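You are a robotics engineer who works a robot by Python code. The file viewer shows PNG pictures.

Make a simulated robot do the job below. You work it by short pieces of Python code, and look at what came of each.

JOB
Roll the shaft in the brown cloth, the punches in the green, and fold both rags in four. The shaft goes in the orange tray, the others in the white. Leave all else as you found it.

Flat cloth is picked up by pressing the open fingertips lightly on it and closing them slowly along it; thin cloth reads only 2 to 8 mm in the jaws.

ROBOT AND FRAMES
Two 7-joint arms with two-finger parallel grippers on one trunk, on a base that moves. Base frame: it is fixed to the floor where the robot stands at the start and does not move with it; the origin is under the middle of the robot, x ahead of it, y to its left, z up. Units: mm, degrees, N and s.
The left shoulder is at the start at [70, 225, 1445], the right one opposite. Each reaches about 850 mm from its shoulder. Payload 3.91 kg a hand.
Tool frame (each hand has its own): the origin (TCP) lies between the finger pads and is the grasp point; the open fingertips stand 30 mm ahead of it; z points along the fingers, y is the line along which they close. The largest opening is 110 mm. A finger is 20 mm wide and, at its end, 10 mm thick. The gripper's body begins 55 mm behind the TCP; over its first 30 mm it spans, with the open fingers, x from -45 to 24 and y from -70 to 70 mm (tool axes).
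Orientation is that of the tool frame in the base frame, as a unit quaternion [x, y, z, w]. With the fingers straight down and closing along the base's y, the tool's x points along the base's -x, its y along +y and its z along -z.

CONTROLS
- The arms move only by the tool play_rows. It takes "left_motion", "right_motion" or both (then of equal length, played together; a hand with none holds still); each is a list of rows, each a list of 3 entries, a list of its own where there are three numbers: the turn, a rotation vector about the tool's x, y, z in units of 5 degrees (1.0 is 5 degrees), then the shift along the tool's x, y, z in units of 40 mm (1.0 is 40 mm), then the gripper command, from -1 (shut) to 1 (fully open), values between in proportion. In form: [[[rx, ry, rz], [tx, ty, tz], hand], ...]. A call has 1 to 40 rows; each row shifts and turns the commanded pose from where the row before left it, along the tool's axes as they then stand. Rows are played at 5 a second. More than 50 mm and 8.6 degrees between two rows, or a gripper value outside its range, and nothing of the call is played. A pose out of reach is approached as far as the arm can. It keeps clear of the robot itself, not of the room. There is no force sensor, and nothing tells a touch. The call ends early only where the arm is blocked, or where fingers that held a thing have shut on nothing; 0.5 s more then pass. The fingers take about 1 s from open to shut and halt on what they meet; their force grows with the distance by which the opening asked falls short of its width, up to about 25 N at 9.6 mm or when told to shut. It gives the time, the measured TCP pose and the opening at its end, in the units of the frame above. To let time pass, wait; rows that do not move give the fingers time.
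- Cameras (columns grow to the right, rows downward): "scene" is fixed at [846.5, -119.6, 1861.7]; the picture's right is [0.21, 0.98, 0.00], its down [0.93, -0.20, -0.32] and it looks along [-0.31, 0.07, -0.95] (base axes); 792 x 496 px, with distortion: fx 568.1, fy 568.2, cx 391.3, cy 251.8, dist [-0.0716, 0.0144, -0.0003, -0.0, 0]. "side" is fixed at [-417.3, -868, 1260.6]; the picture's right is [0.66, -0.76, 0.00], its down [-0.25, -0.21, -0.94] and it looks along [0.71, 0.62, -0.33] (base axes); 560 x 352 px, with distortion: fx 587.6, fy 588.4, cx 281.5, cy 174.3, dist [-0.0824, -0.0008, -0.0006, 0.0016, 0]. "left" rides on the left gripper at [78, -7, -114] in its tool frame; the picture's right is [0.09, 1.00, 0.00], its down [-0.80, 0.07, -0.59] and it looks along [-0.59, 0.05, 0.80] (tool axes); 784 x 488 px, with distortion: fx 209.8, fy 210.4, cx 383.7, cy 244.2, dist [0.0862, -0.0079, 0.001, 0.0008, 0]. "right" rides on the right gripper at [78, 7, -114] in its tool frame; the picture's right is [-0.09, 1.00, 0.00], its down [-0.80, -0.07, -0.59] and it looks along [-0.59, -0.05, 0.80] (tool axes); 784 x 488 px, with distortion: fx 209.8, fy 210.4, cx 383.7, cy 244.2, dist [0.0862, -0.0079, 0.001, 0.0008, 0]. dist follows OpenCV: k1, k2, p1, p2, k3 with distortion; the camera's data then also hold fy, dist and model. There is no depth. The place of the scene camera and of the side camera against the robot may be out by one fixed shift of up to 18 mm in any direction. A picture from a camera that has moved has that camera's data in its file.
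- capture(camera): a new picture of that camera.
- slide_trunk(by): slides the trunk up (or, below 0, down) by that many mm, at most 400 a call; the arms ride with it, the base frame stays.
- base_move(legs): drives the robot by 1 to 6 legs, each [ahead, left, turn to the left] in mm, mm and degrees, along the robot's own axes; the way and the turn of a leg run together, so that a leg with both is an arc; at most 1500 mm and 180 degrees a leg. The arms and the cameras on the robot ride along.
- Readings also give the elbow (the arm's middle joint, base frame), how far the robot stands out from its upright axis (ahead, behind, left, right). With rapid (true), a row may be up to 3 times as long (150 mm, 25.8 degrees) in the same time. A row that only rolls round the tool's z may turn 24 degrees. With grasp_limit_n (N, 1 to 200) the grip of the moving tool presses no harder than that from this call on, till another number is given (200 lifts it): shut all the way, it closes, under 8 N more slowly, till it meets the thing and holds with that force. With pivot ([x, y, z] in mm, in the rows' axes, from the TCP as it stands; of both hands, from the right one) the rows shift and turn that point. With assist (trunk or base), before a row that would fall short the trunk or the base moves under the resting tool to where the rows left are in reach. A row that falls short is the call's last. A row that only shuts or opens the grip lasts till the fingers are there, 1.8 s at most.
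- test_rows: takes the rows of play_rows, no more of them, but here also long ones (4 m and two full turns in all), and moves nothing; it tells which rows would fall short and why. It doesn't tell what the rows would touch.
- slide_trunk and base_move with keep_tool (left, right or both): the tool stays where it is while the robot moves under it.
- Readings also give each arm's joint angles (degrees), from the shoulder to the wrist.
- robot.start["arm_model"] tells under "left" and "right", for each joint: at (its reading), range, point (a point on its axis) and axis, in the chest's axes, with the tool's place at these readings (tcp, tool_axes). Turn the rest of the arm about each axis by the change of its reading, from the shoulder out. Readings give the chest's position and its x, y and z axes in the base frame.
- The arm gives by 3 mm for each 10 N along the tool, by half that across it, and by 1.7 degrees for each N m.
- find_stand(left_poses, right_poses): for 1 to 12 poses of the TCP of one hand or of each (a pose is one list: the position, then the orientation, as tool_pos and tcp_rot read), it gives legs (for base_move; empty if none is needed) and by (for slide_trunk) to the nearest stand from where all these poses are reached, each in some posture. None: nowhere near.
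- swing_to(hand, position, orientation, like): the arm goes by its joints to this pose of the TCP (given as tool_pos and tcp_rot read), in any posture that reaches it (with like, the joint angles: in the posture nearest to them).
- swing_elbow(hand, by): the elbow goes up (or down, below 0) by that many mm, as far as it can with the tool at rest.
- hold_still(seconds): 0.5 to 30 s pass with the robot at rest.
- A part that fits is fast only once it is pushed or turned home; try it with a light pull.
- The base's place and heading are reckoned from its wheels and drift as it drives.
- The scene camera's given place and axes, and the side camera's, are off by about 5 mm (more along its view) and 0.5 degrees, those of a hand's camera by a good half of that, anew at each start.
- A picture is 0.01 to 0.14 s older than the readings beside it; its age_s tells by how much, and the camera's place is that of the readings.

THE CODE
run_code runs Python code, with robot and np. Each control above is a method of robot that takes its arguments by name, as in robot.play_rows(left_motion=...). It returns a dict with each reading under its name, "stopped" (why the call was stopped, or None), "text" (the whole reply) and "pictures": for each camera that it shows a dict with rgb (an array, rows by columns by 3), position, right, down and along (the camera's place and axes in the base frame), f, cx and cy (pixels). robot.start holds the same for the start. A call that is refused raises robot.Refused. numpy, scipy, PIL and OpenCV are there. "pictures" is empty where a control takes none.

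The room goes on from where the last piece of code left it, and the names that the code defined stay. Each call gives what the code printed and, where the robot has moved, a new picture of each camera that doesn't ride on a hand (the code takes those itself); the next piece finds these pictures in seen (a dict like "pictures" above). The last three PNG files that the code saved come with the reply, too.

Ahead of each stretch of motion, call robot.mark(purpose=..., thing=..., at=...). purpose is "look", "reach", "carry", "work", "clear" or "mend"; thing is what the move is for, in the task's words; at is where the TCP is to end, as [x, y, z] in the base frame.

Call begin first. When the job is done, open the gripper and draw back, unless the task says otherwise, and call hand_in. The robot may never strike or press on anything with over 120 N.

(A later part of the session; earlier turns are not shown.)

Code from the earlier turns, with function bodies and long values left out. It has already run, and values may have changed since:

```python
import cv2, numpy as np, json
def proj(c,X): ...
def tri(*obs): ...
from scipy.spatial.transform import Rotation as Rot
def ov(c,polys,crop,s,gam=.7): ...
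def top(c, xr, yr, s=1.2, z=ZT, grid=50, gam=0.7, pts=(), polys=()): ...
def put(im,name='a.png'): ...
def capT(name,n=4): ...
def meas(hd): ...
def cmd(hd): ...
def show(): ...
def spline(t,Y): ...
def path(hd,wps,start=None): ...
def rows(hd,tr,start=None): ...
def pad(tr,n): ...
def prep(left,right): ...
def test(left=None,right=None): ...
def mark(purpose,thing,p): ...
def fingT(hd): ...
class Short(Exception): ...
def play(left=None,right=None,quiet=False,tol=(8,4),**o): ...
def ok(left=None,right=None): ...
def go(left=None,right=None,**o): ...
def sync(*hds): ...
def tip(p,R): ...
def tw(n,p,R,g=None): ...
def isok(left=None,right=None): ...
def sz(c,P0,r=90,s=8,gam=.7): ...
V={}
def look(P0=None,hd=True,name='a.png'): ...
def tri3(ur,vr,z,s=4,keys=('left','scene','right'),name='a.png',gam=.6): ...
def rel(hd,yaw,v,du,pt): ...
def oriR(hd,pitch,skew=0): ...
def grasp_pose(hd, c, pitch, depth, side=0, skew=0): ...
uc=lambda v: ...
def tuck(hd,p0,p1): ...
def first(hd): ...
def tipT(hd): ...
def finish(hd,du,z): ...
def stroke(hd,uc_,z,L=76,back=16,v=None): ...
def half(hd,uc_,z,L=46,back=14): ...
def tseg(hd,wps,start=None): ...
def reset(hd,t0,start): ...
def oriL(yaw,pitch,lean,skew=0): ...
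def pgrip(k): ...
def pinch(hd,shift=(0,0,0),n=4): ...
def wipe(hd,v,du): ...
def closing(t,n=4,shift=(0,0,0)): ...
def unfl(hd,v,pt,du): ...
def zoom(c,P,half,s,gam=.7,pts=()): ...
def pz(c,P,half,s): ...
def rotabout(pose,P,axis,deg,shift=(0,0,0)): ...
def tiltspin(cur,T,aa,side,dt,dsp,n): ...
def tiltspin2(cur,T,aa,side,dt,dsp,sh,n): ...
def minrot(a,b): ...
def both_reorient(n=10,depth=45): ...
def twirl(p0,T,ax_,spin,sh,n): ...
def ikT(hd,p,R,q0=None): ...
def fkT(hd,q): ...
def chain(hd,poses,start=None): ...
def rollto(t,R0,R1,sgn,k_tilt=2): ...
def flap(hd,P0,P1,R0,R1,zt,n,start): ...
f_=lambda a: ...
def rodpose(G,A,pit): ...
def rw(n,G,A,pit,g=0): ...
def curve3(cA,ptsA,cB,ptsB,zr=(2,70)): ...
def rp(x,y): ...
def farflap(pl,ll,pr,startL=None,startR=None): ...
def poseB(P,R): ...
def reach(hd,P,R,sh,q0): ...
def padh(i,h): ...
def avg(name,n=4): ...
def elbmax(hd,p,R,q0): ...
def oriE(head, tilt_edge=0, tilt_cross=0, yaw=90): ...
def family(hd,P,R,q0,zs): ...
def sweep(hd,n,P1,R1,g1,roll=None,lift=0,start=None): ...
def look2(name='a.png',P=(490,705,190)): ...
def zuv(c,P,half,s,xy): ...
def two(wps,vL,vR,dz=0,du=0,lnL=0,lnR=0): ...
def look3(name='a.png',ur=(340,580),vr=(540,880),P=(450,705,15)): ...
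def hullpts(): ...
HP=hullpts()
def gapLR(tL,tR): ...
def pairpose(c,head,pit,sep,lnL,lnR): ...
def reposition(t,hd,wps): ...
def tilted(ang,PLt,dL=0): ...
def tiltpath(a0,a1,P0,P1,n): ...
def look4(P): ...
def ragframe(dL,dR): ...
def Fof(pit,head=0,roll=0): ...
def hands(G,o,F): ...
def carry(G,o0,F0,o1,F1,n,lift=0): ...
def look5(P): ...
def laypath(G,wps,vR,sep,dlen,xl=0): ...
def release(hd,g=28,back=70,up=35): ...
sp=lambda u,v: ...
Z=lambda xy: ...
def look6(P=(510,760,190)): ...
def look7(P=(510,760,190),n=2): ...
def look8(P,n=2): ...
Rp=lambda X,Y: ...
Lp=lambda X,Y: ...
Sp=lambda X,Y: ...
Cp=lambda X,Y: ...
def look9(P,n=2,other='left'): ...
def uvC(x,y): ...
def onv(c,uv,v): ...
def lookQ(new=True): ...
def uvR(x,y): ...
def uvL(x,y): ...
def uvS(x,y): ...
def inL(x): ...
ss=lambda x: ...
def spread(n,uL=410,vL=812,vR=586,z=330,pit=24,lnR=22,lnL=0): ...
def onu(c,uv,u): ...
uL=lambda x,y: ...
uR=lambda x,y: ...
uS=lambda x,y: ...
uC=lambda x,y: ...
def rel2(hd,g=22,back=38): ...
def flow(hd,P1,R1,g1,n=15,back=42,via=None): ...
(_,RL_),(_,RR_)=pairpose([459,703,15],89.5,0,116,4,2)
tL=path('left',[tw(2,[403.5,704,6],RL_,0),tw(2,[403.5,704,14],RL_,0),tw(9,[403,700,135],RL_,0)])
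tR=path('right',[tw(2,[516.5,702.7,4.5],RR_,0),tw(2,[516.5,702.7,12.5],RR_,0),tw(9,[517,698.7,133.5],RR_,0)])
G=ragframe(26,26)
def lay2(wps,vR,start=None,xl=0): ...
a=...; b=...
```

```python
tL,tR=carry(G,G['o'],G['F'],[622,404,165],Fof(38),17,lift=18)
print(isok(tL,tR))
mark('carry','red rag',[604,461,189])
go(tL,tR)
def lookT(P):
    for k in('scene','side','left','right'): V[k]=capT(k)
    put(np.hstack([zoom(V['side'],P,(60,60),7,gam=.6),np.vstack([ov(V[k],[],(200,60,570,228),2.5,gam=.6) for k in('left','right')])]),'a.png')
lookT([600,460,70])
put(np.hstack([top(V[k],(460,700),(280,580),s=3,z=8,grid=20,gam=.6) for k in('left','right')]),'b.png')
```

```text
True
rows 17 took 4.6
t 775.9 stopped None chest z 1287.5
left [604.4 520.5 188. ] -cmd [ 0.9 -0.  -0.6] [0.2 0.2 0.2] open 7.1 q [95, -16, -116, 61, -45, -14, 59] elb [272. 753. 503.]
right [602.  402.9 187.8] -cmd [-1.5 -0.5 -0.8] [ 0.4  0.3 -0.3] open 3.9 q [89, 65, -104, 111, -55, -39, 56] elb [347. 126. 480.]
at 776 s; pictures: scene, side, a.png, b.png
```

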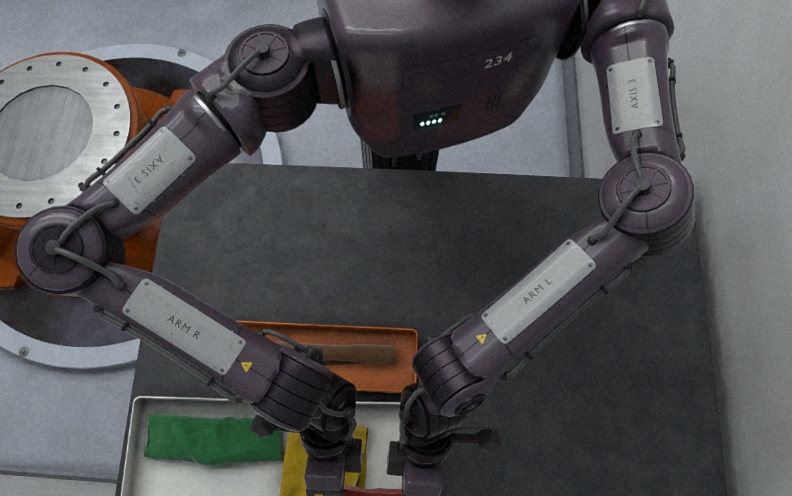

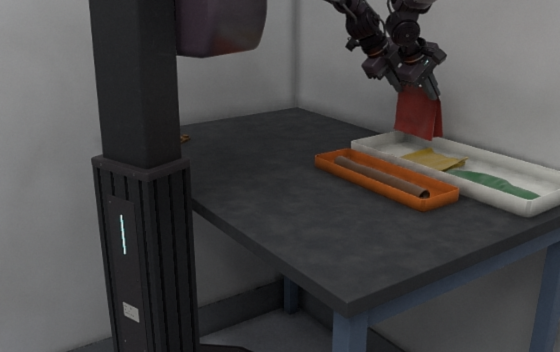

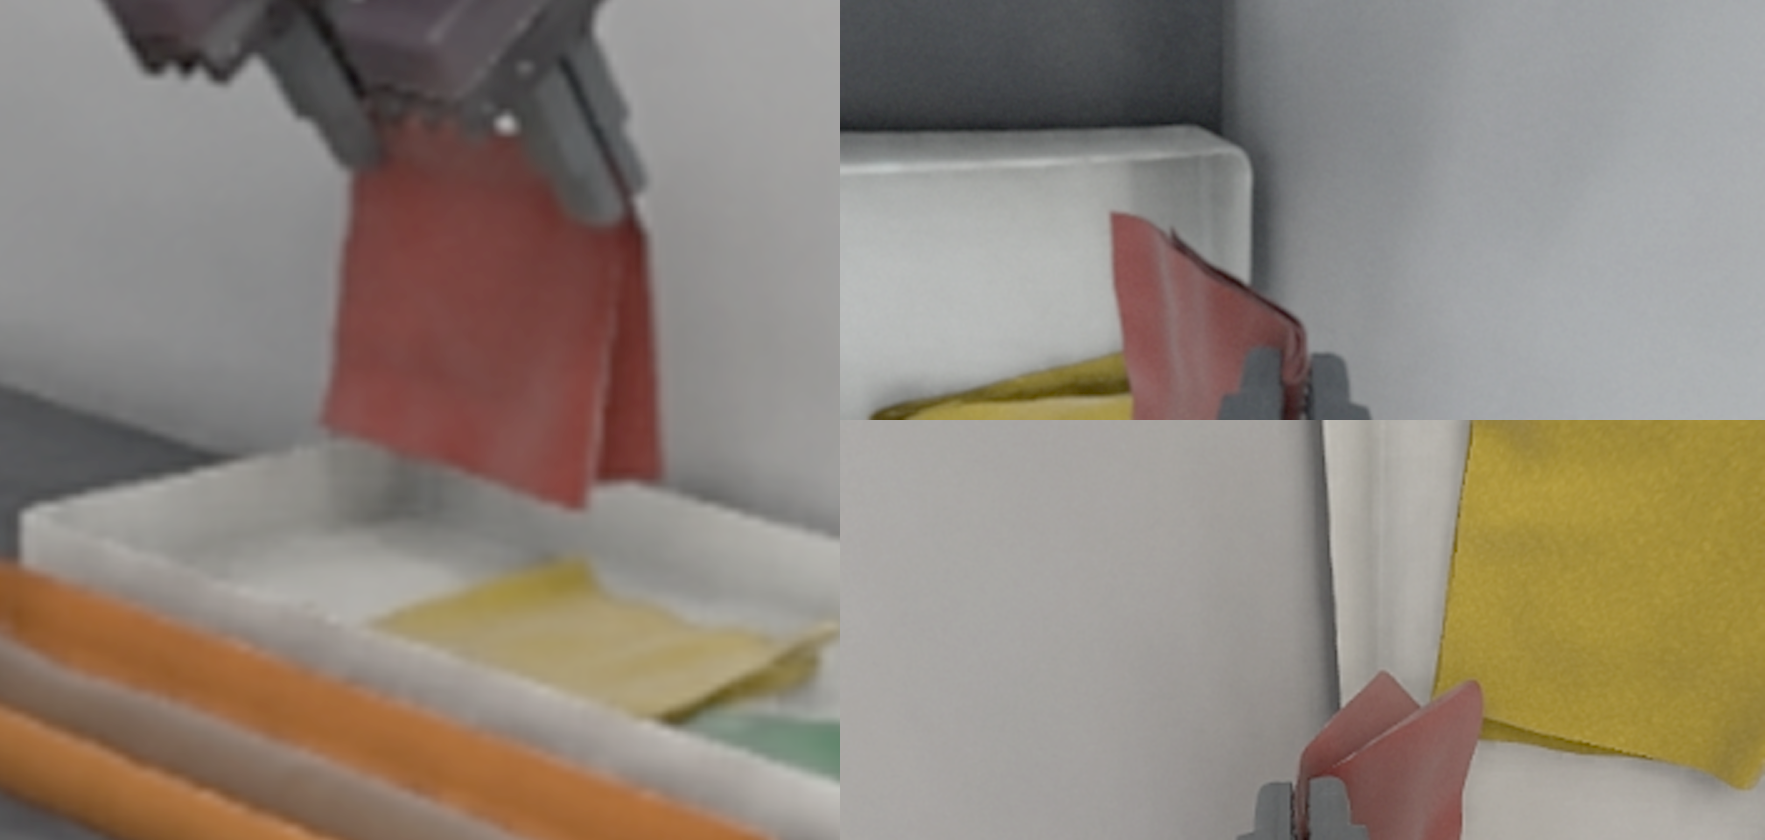

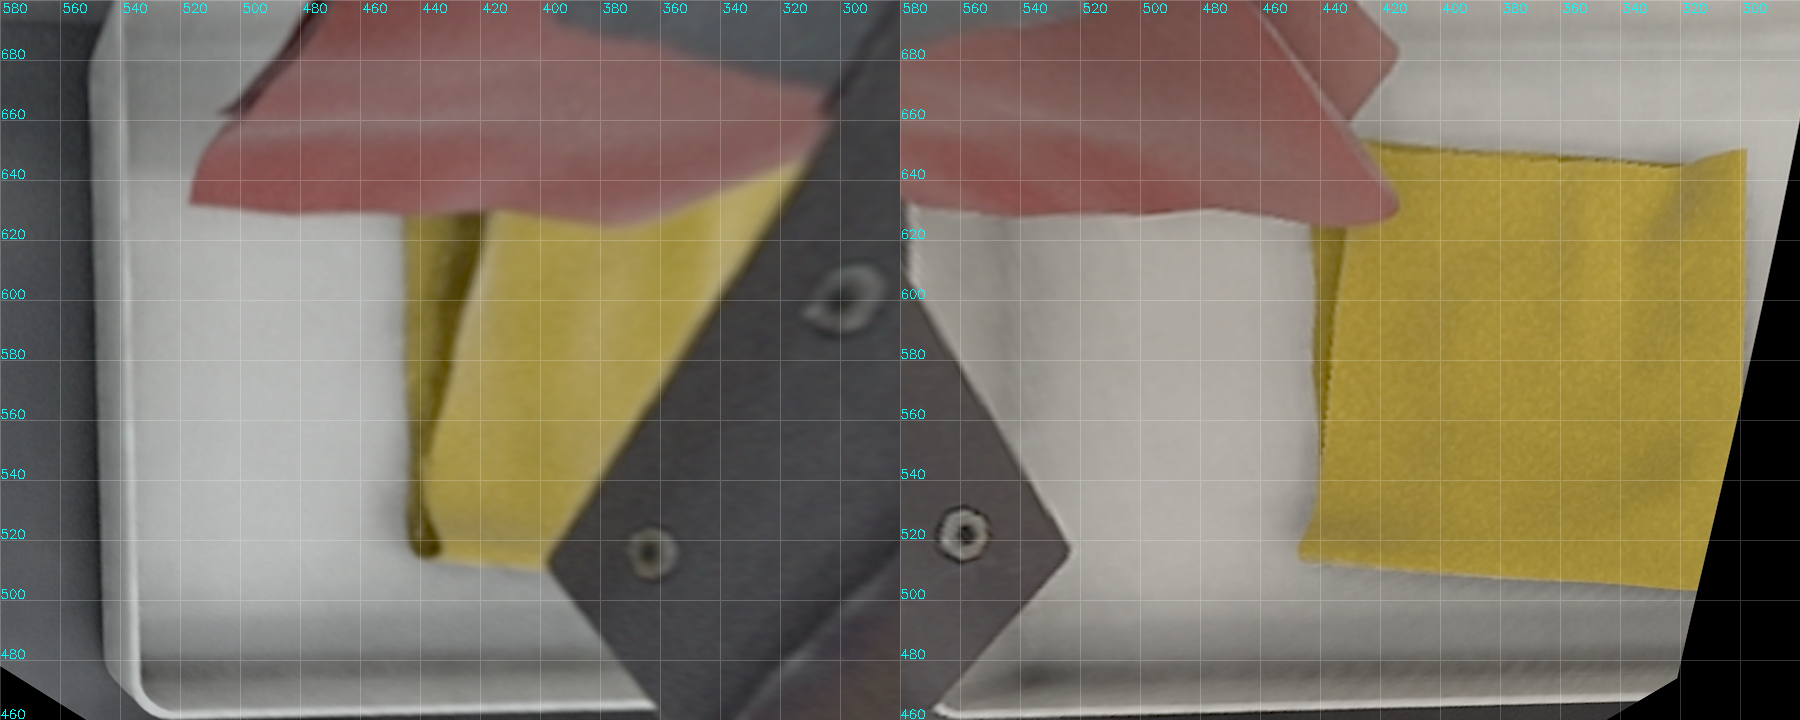

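```python
for k in('side','left','right'): V[k]=capT(k,4)
Ss,Ll,Rr=V['side'],V['left'],V['right']
s=lambda x,y:zuv(Ss,[600,460,70],(60,60),7,(x,y))
l=lambda x,y:(200+(x-840+.5)/2.5-.5,60+(y+.5)/2.5-.5)
r=lambda x,y:(200+(x-840+.5)/2.5-.5,60+(y-420+.5)/2.5-.5)
print('near right',tri((Ss,s(586,508)),(Rr,r(1476,682))))
print('far right',tri((Ss,s(662,478)),(Rr,r(1383,672))))
print('near left',tri((Ss,s(323,425)),(Ll,l(1112,212))))
for x in(325,345,365): print('far left',tri((Ss,s(x,430)),(Ll,l(1172,230))))
print('lip', [onv(Ss,s(582,557),v) for v in(415,420,425,430)])
def topP(x,y,off=0): return np.array([700-y/3,580-(x-off)/3,8.])
# yellow's left edge seen from both hands
for (xl_,yl_),(xr_,yr_) in [((488,215),(1345,226)),((470,290),(1335,300)),((445,400),(1328,405)),((438,552),(1300,556))]:
    print(tri((Ll,proj(Ll,topP(xl_,yl_))),(Rr,proj(Rr,topP(xr_,yr_,900)))))
put(zoom(Ss,[600,460,70],(60,60),8,gam=.6),'a.png')
```

```text
near right (array([614.6, 397.7,  51.2]), [2.1, 2.1])
far right (array([655.6, 396.8,  55.9]), [1.2, 1.2])
near left (array([616.7, 531.3,  52.4]), [0.6, 0.6])
far left (array([630.2, 530.5,  54.2]), [10.3, 10.3])
far left (array([634.2, 527.6,  52.5]), [7.0, 7.0])
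far left (array([638.2, 524.6,  50.8]), [3.6, 3.6])
lip [array([638. , 415. ,  24.3]), array([643.8, 420. ,  22.1]), array([649.6, 425. ,  19.9]), array([655.5, 430. ,  17.6])]
(array([622. , 426.7,  20.5]), [1.7, 1.7])
(array([598.9, 430.7,  18.3]), [1.6, 1.6])
(array([565.2, 435.1,  13.1]), [0.9, 0.9])
(array([516. , 441.3,  19.2]), [0.8, 0.8])
at 776 s; pictures: a.png
```

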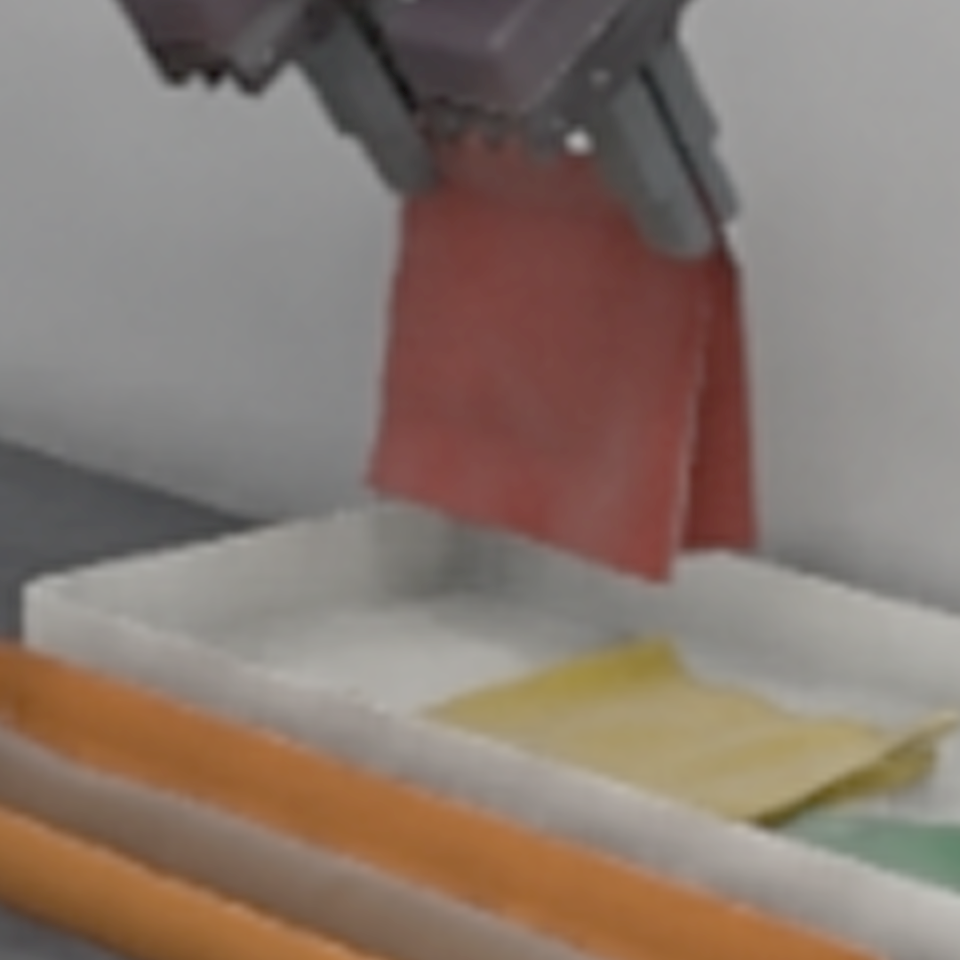

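```python
def lay3(wps,vR):
    L=[];Rq=[]
    for n,u,z,pit,dz in wps:
        F=Fof(pit);o=np.array([u,vR,z],float)
        Rq.append(tw(n,o,F@G['R'][1],0));L.append(tw(n,o+F@G['L'][0]+[0,0,dz],F@G['L'][1],0))
    return path('left',L),path('right',Rq)
W=[(4,643,141,38,0),(2,640,122,38,-2),(3,612,113,37,-3),(3,578,91,35,-4),(3,546,57,33,-5),(3,526,33,32,-6),(2,520,24,32,-7)]
tL,tR=lay3(W,405)
ok=isok(tL,tR);print(ok,min(gapLR(tL,tR)),[int((HP@x[1].T+x[0])[:,2].min()) for x in(tL[-1],tR[-1])],[int((HP@x[1].T+x[0])[:,0].max()) for x in(tL[3],tR[3])])
if ok:
    mark('carry','red rag',[504,462,46])
    go(tL,tR)
    lookT([570,460,40])
    put(np.hstack([top(V[k],(460,700),(280,580),s=3,z=12,grid=20,gam=.6) for k in('left','right')]),'b.png')
```

```text
True 26 [50, 58] [647, 646]
Traceback (most recent call last):
  File "code324", line 12, in <module>
    go(tL,tR)
    ~~^^^^^^^
  File "code16", line 7, in go
    ok(left,right);return play(left,right,**o)
    ~~^^^^^^^^^^^^
TypeError: 'bool' object is not callable
at 776 s; pictures: scene, side
```

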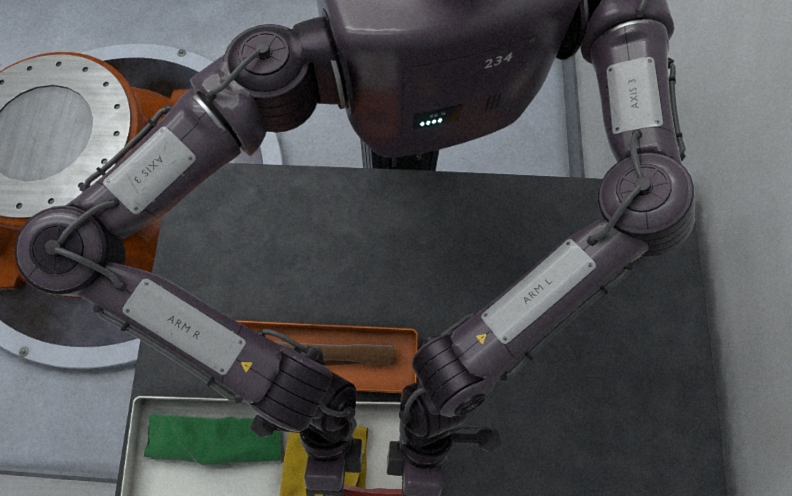

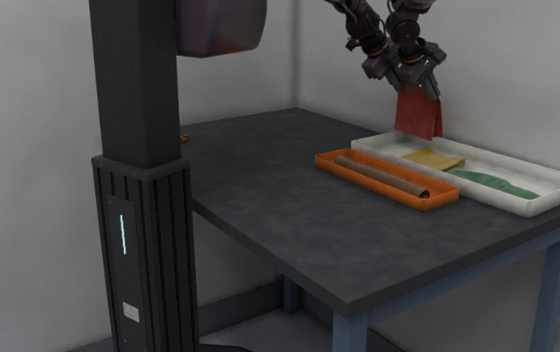

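```python
def ok(left=None,right=None):
    n,kw,tr=prep(left,right)
    t=robot.test_rows(**kw)['text']
    if 'every row is in reach' not in t: print(t);raise Short()
mark('carry','red rag',[504,462,46])
go(tL,tR)
lookT([570,460,40])
put(np.hstack([top(V[k],(460,700),(280,580),s=3,z=12,grid=20,gam=.6) for k in('left','right')]),'b.png')
```

```text
rows 20 took 5.3
t 781.2 stopped None chest z 1286.2
left [505.6 521.9  41.7] -cmd [ 1.5  0.4 -0.7] [ 0.1 -0.1  0.1] open 7.1 q [77, -10, -119, 69, -40, -28, 55] elb [262. 777. 412.]
right [502.  405.4  49.6] -cmd [-2.2  1.1  0.2] [ 0.2 -0.  -0.2] open 3.9 q [74, 62, -116, 113, -34, -49, 53] elb [351. 136. 436.]
at 781 s; pictures: scene, side, a.png, b.png
```

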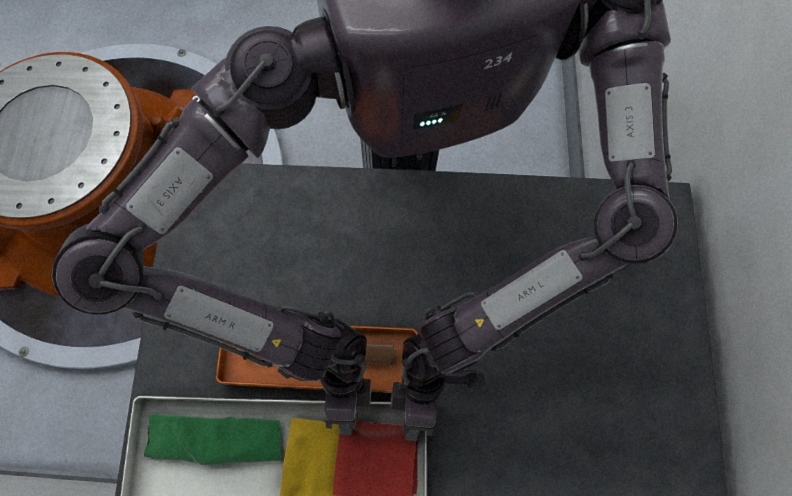

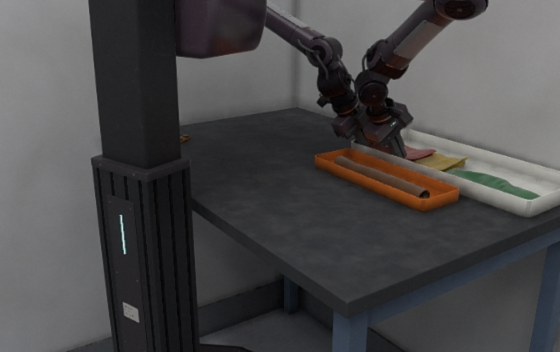

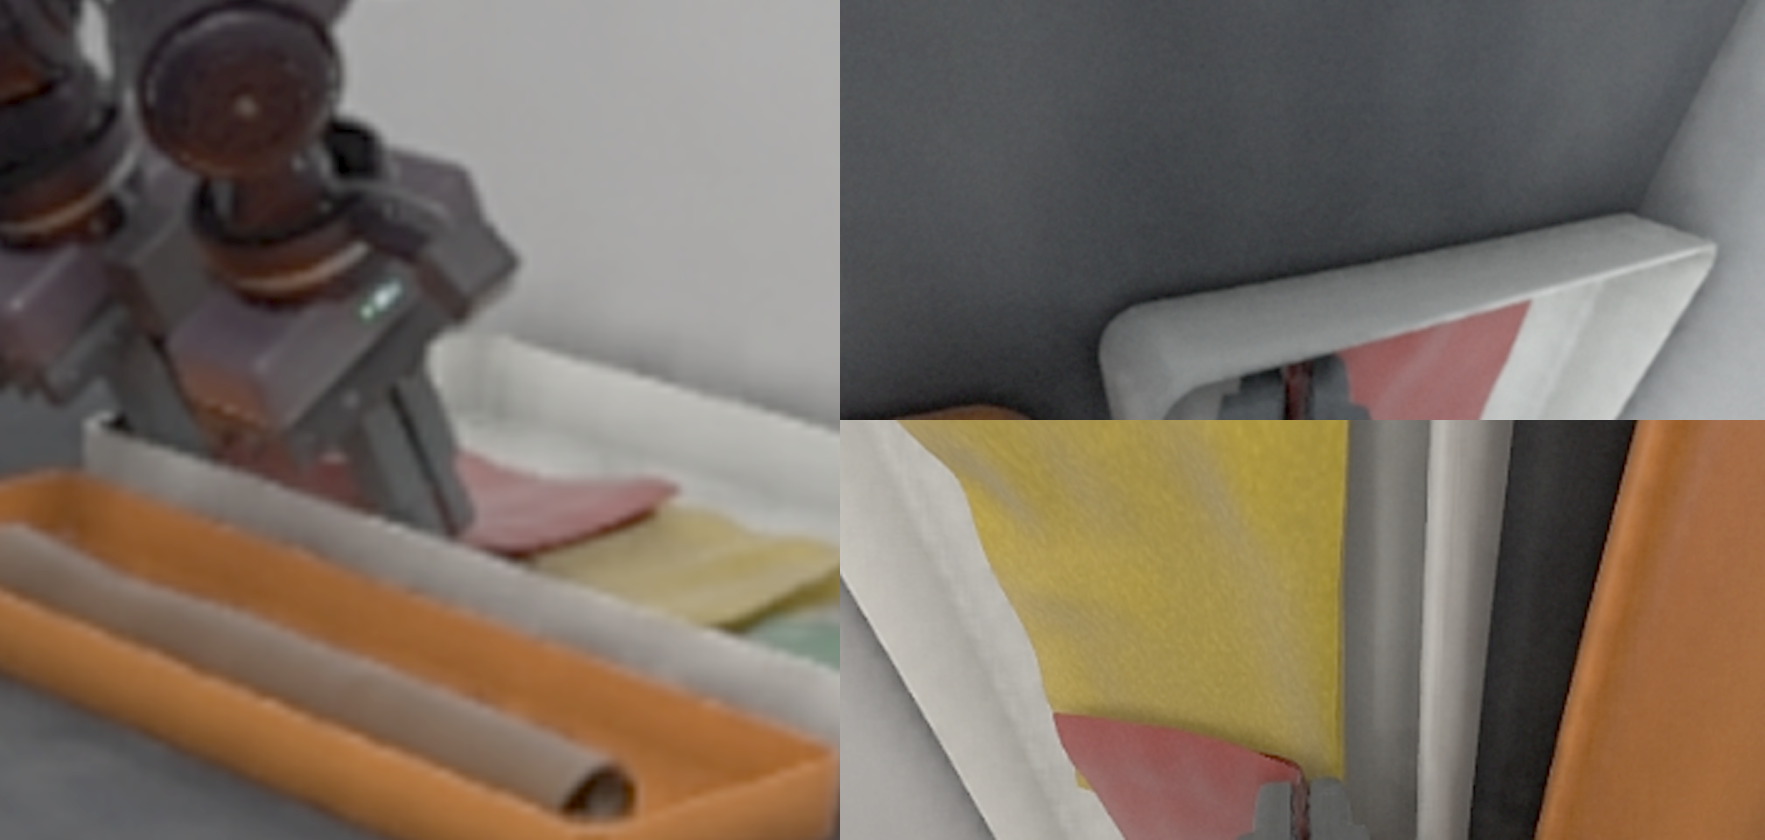

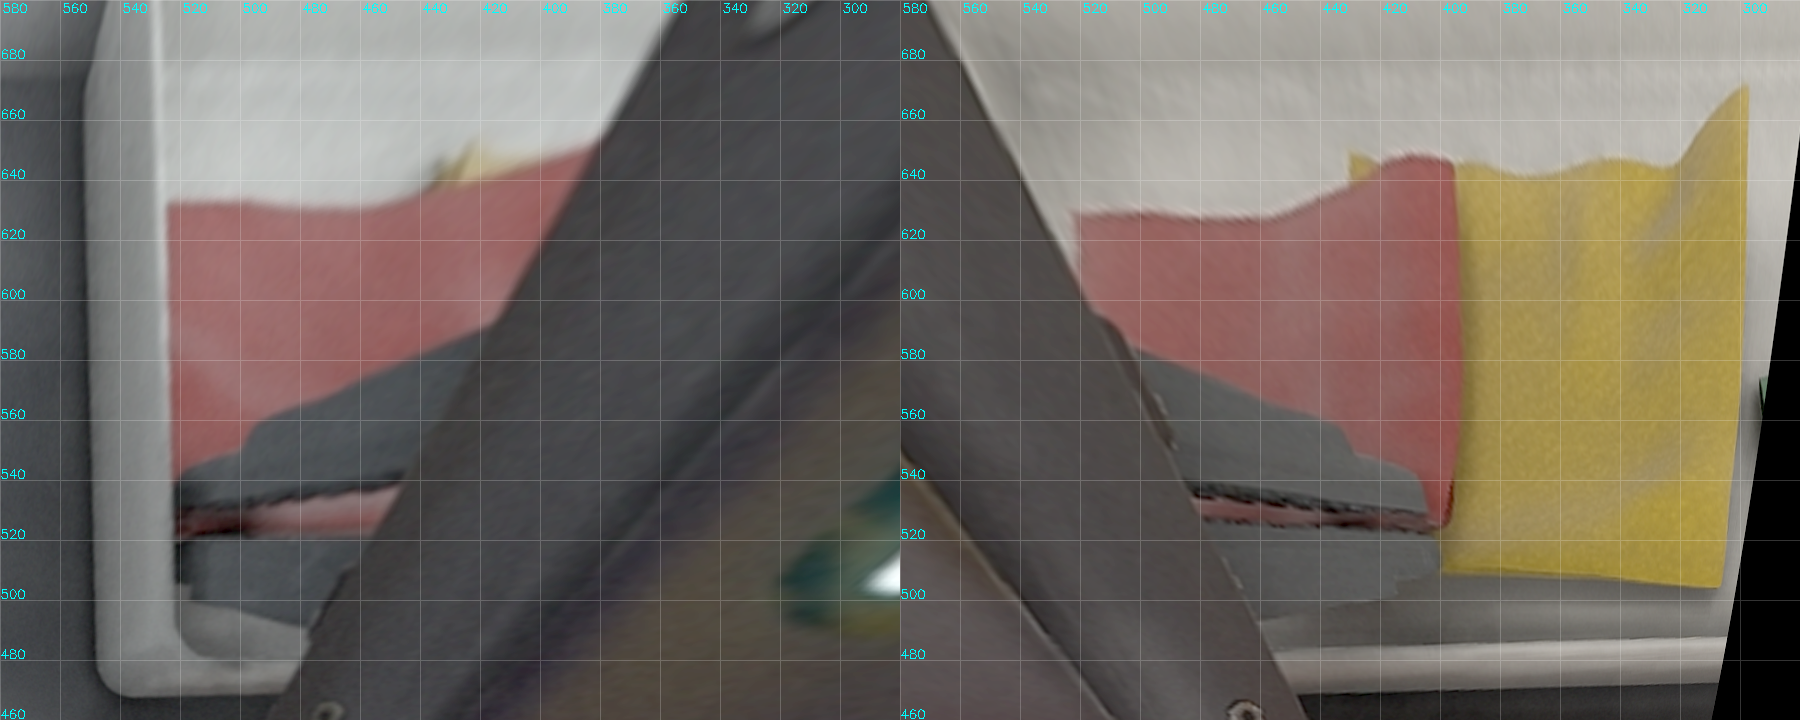

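```python
def rel3(hd,g,g0):
    p,R=cmd(hd);y=R[:,1]*np.sign(R[2,1]);z=R[:,2]
    p1=p+y*((g-g0)/2)+np.array([0,0,.5])
    return path(hd,[(3,p1,R,g),(1,p1,R,g),(5,p1-z*60+np.array([0,0,4]),R,g+6),(5,p1-z*135+np.array([0,0,30]),R,g+20)])
tL=rel3('left',28,6);tR=rel3('right',26,3)
print(isok(tL,tR),min(gapLR(tL,tR)),tL[-1][0].round(),tR[-1][0].round())
mark('clear','red rag',list((tL[-1][0]+tR[-1][0])/2))
go(tL,tR)
lookT([570,460,20])
put(np.hstack([top(V[k],(460,700),(280,580),s=3,z=12,grid=20,gam=.6) for k in('left','right')]),'b.png')
```

```text
True 27 [442. 533. 193.] [442. 401. 200.]
rows 14 took 3.8
t 785.0 stopped None chest z 1287.6
left [443.9 533.  191.4] -cmd [ 1.8  0.4 -1.4] [-0.   0.1 -0.2] open 48.3 q [92, 0, -104, 98, -64, -30, 74] elb [261. 833. 494.]
right [440.3 401.4 199.9] -cmd [-2.1  0.1 -0.6] [ 0.5  0.3 -0.1] open 45.8 q [89, 69, -102, 139, -79, -42, 88] elb [333. 111. 481.]
at 785 s; pictures: scene, side, a.png, b.png
```

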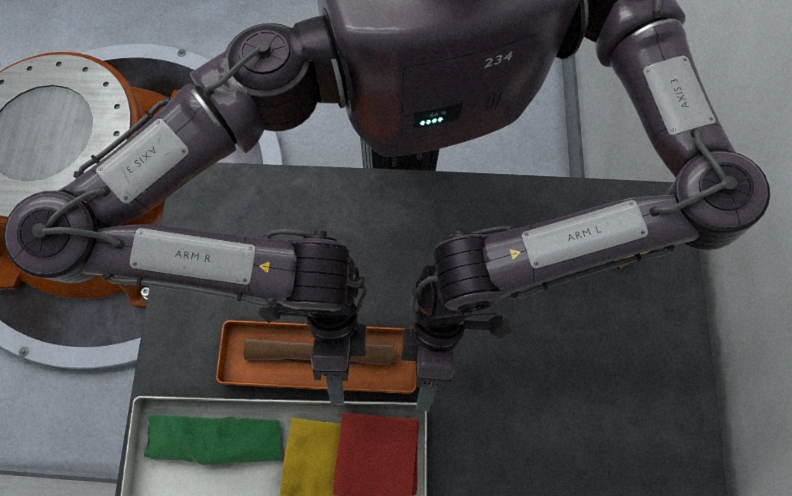

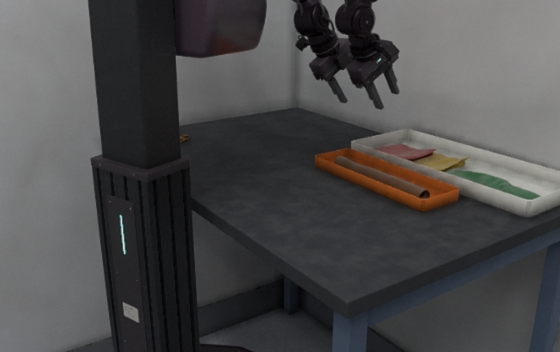

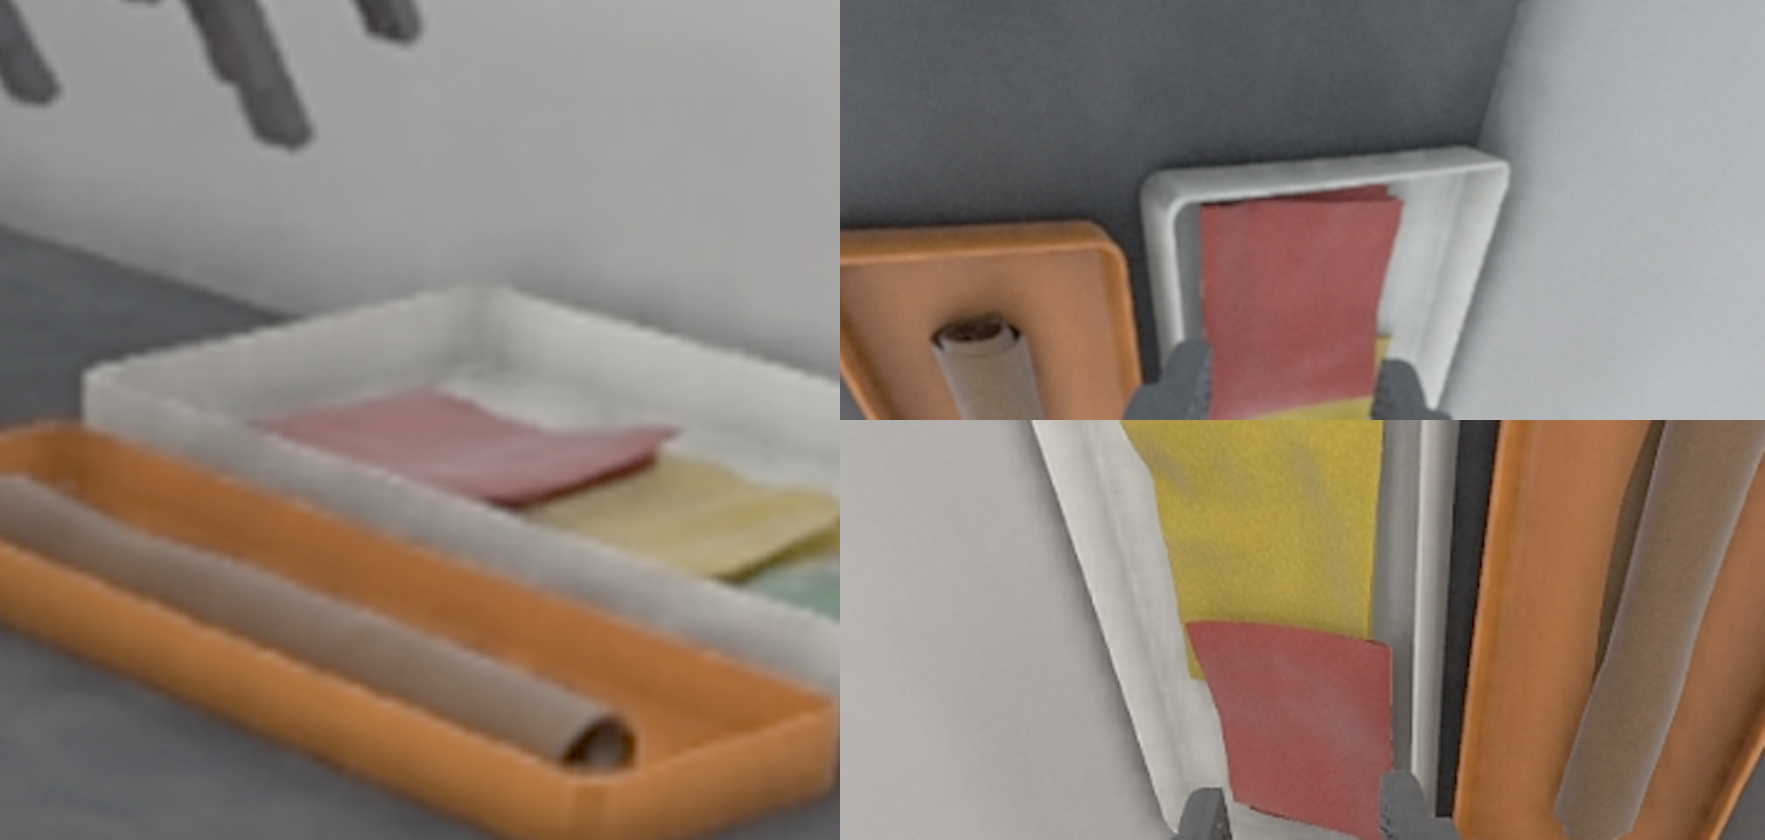

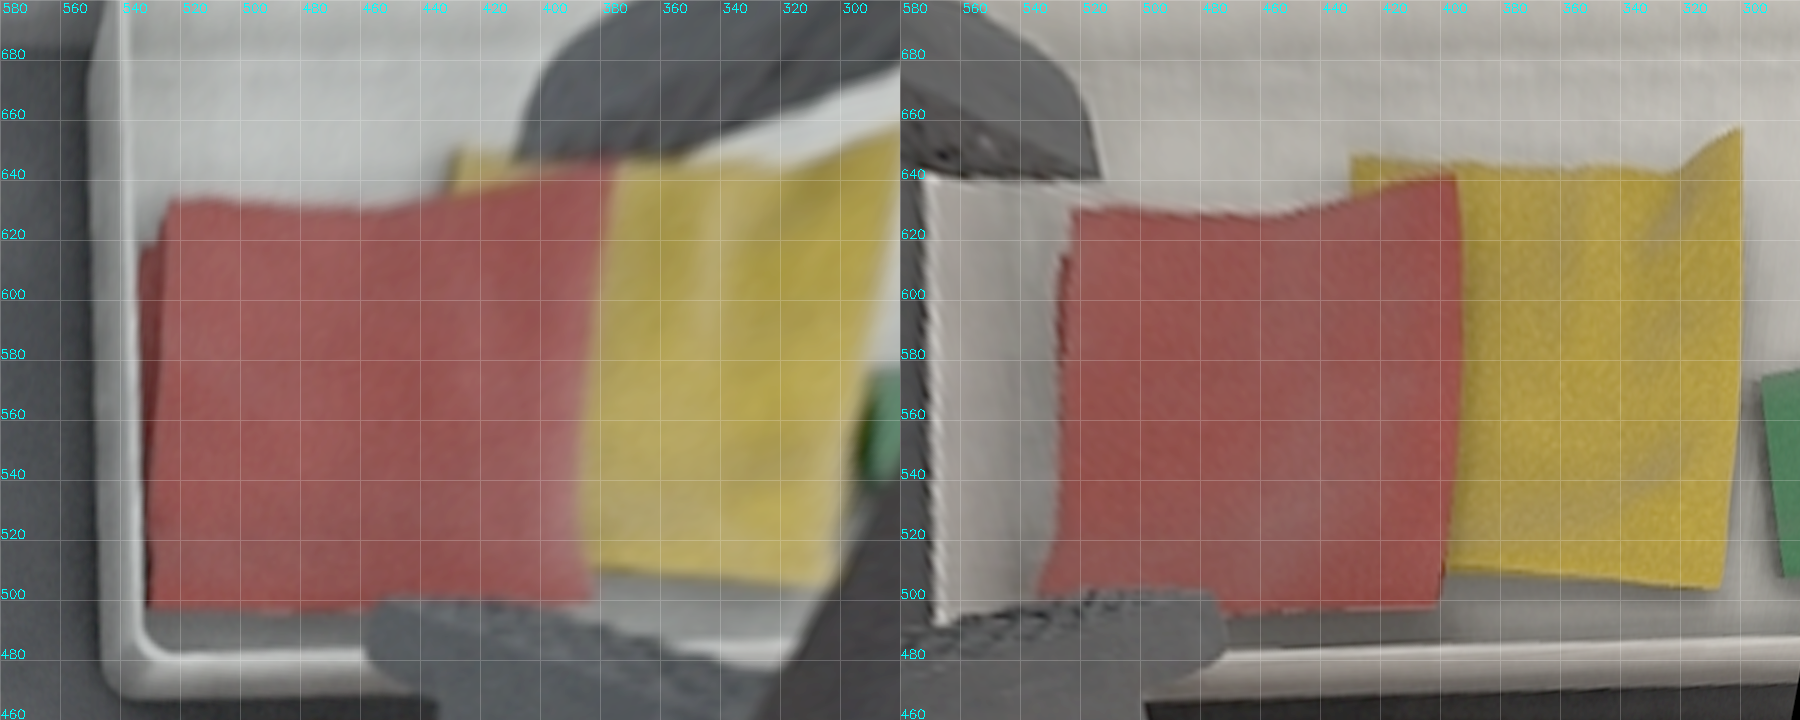

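```python
for k in('scene','side','left','right'): V[k]=capT(k,6)
put(top(V['scene'],(0,700),(-20,1110),s=1.55,z=10,grid=100,gam=.6),'a.png')
put(ov(V['right'],[],(170,0,600,240),4.2,gam=.6),'b.png')
put(np.vstack([ov(V['side'],[],(300,115,560,230),6.5,gam=.6),ov(V['scene'],[],(125,395,445,496),1690/320,gam=.6)[:,:1690]]),'c.png')
print([k for k in robot.start.keys()][:40])
```

```text
['stopped', 'text', 't', 'left_tool_pos', 'left_tcp_rot', 'left_opening', 'left_joint angles', 'left_elbow', 'right_tool_pos', 'right_tcp_rot', 'right_opening', 'right_joint angles', 'right_elbow', 'trunk travel left (down, up)', 'robot x, y, heading', 'stands out', 'chest position', 'chest axes', 'pictures', 'arm_model']
at 785 s; pictures: a.png, b.png, c.png
```

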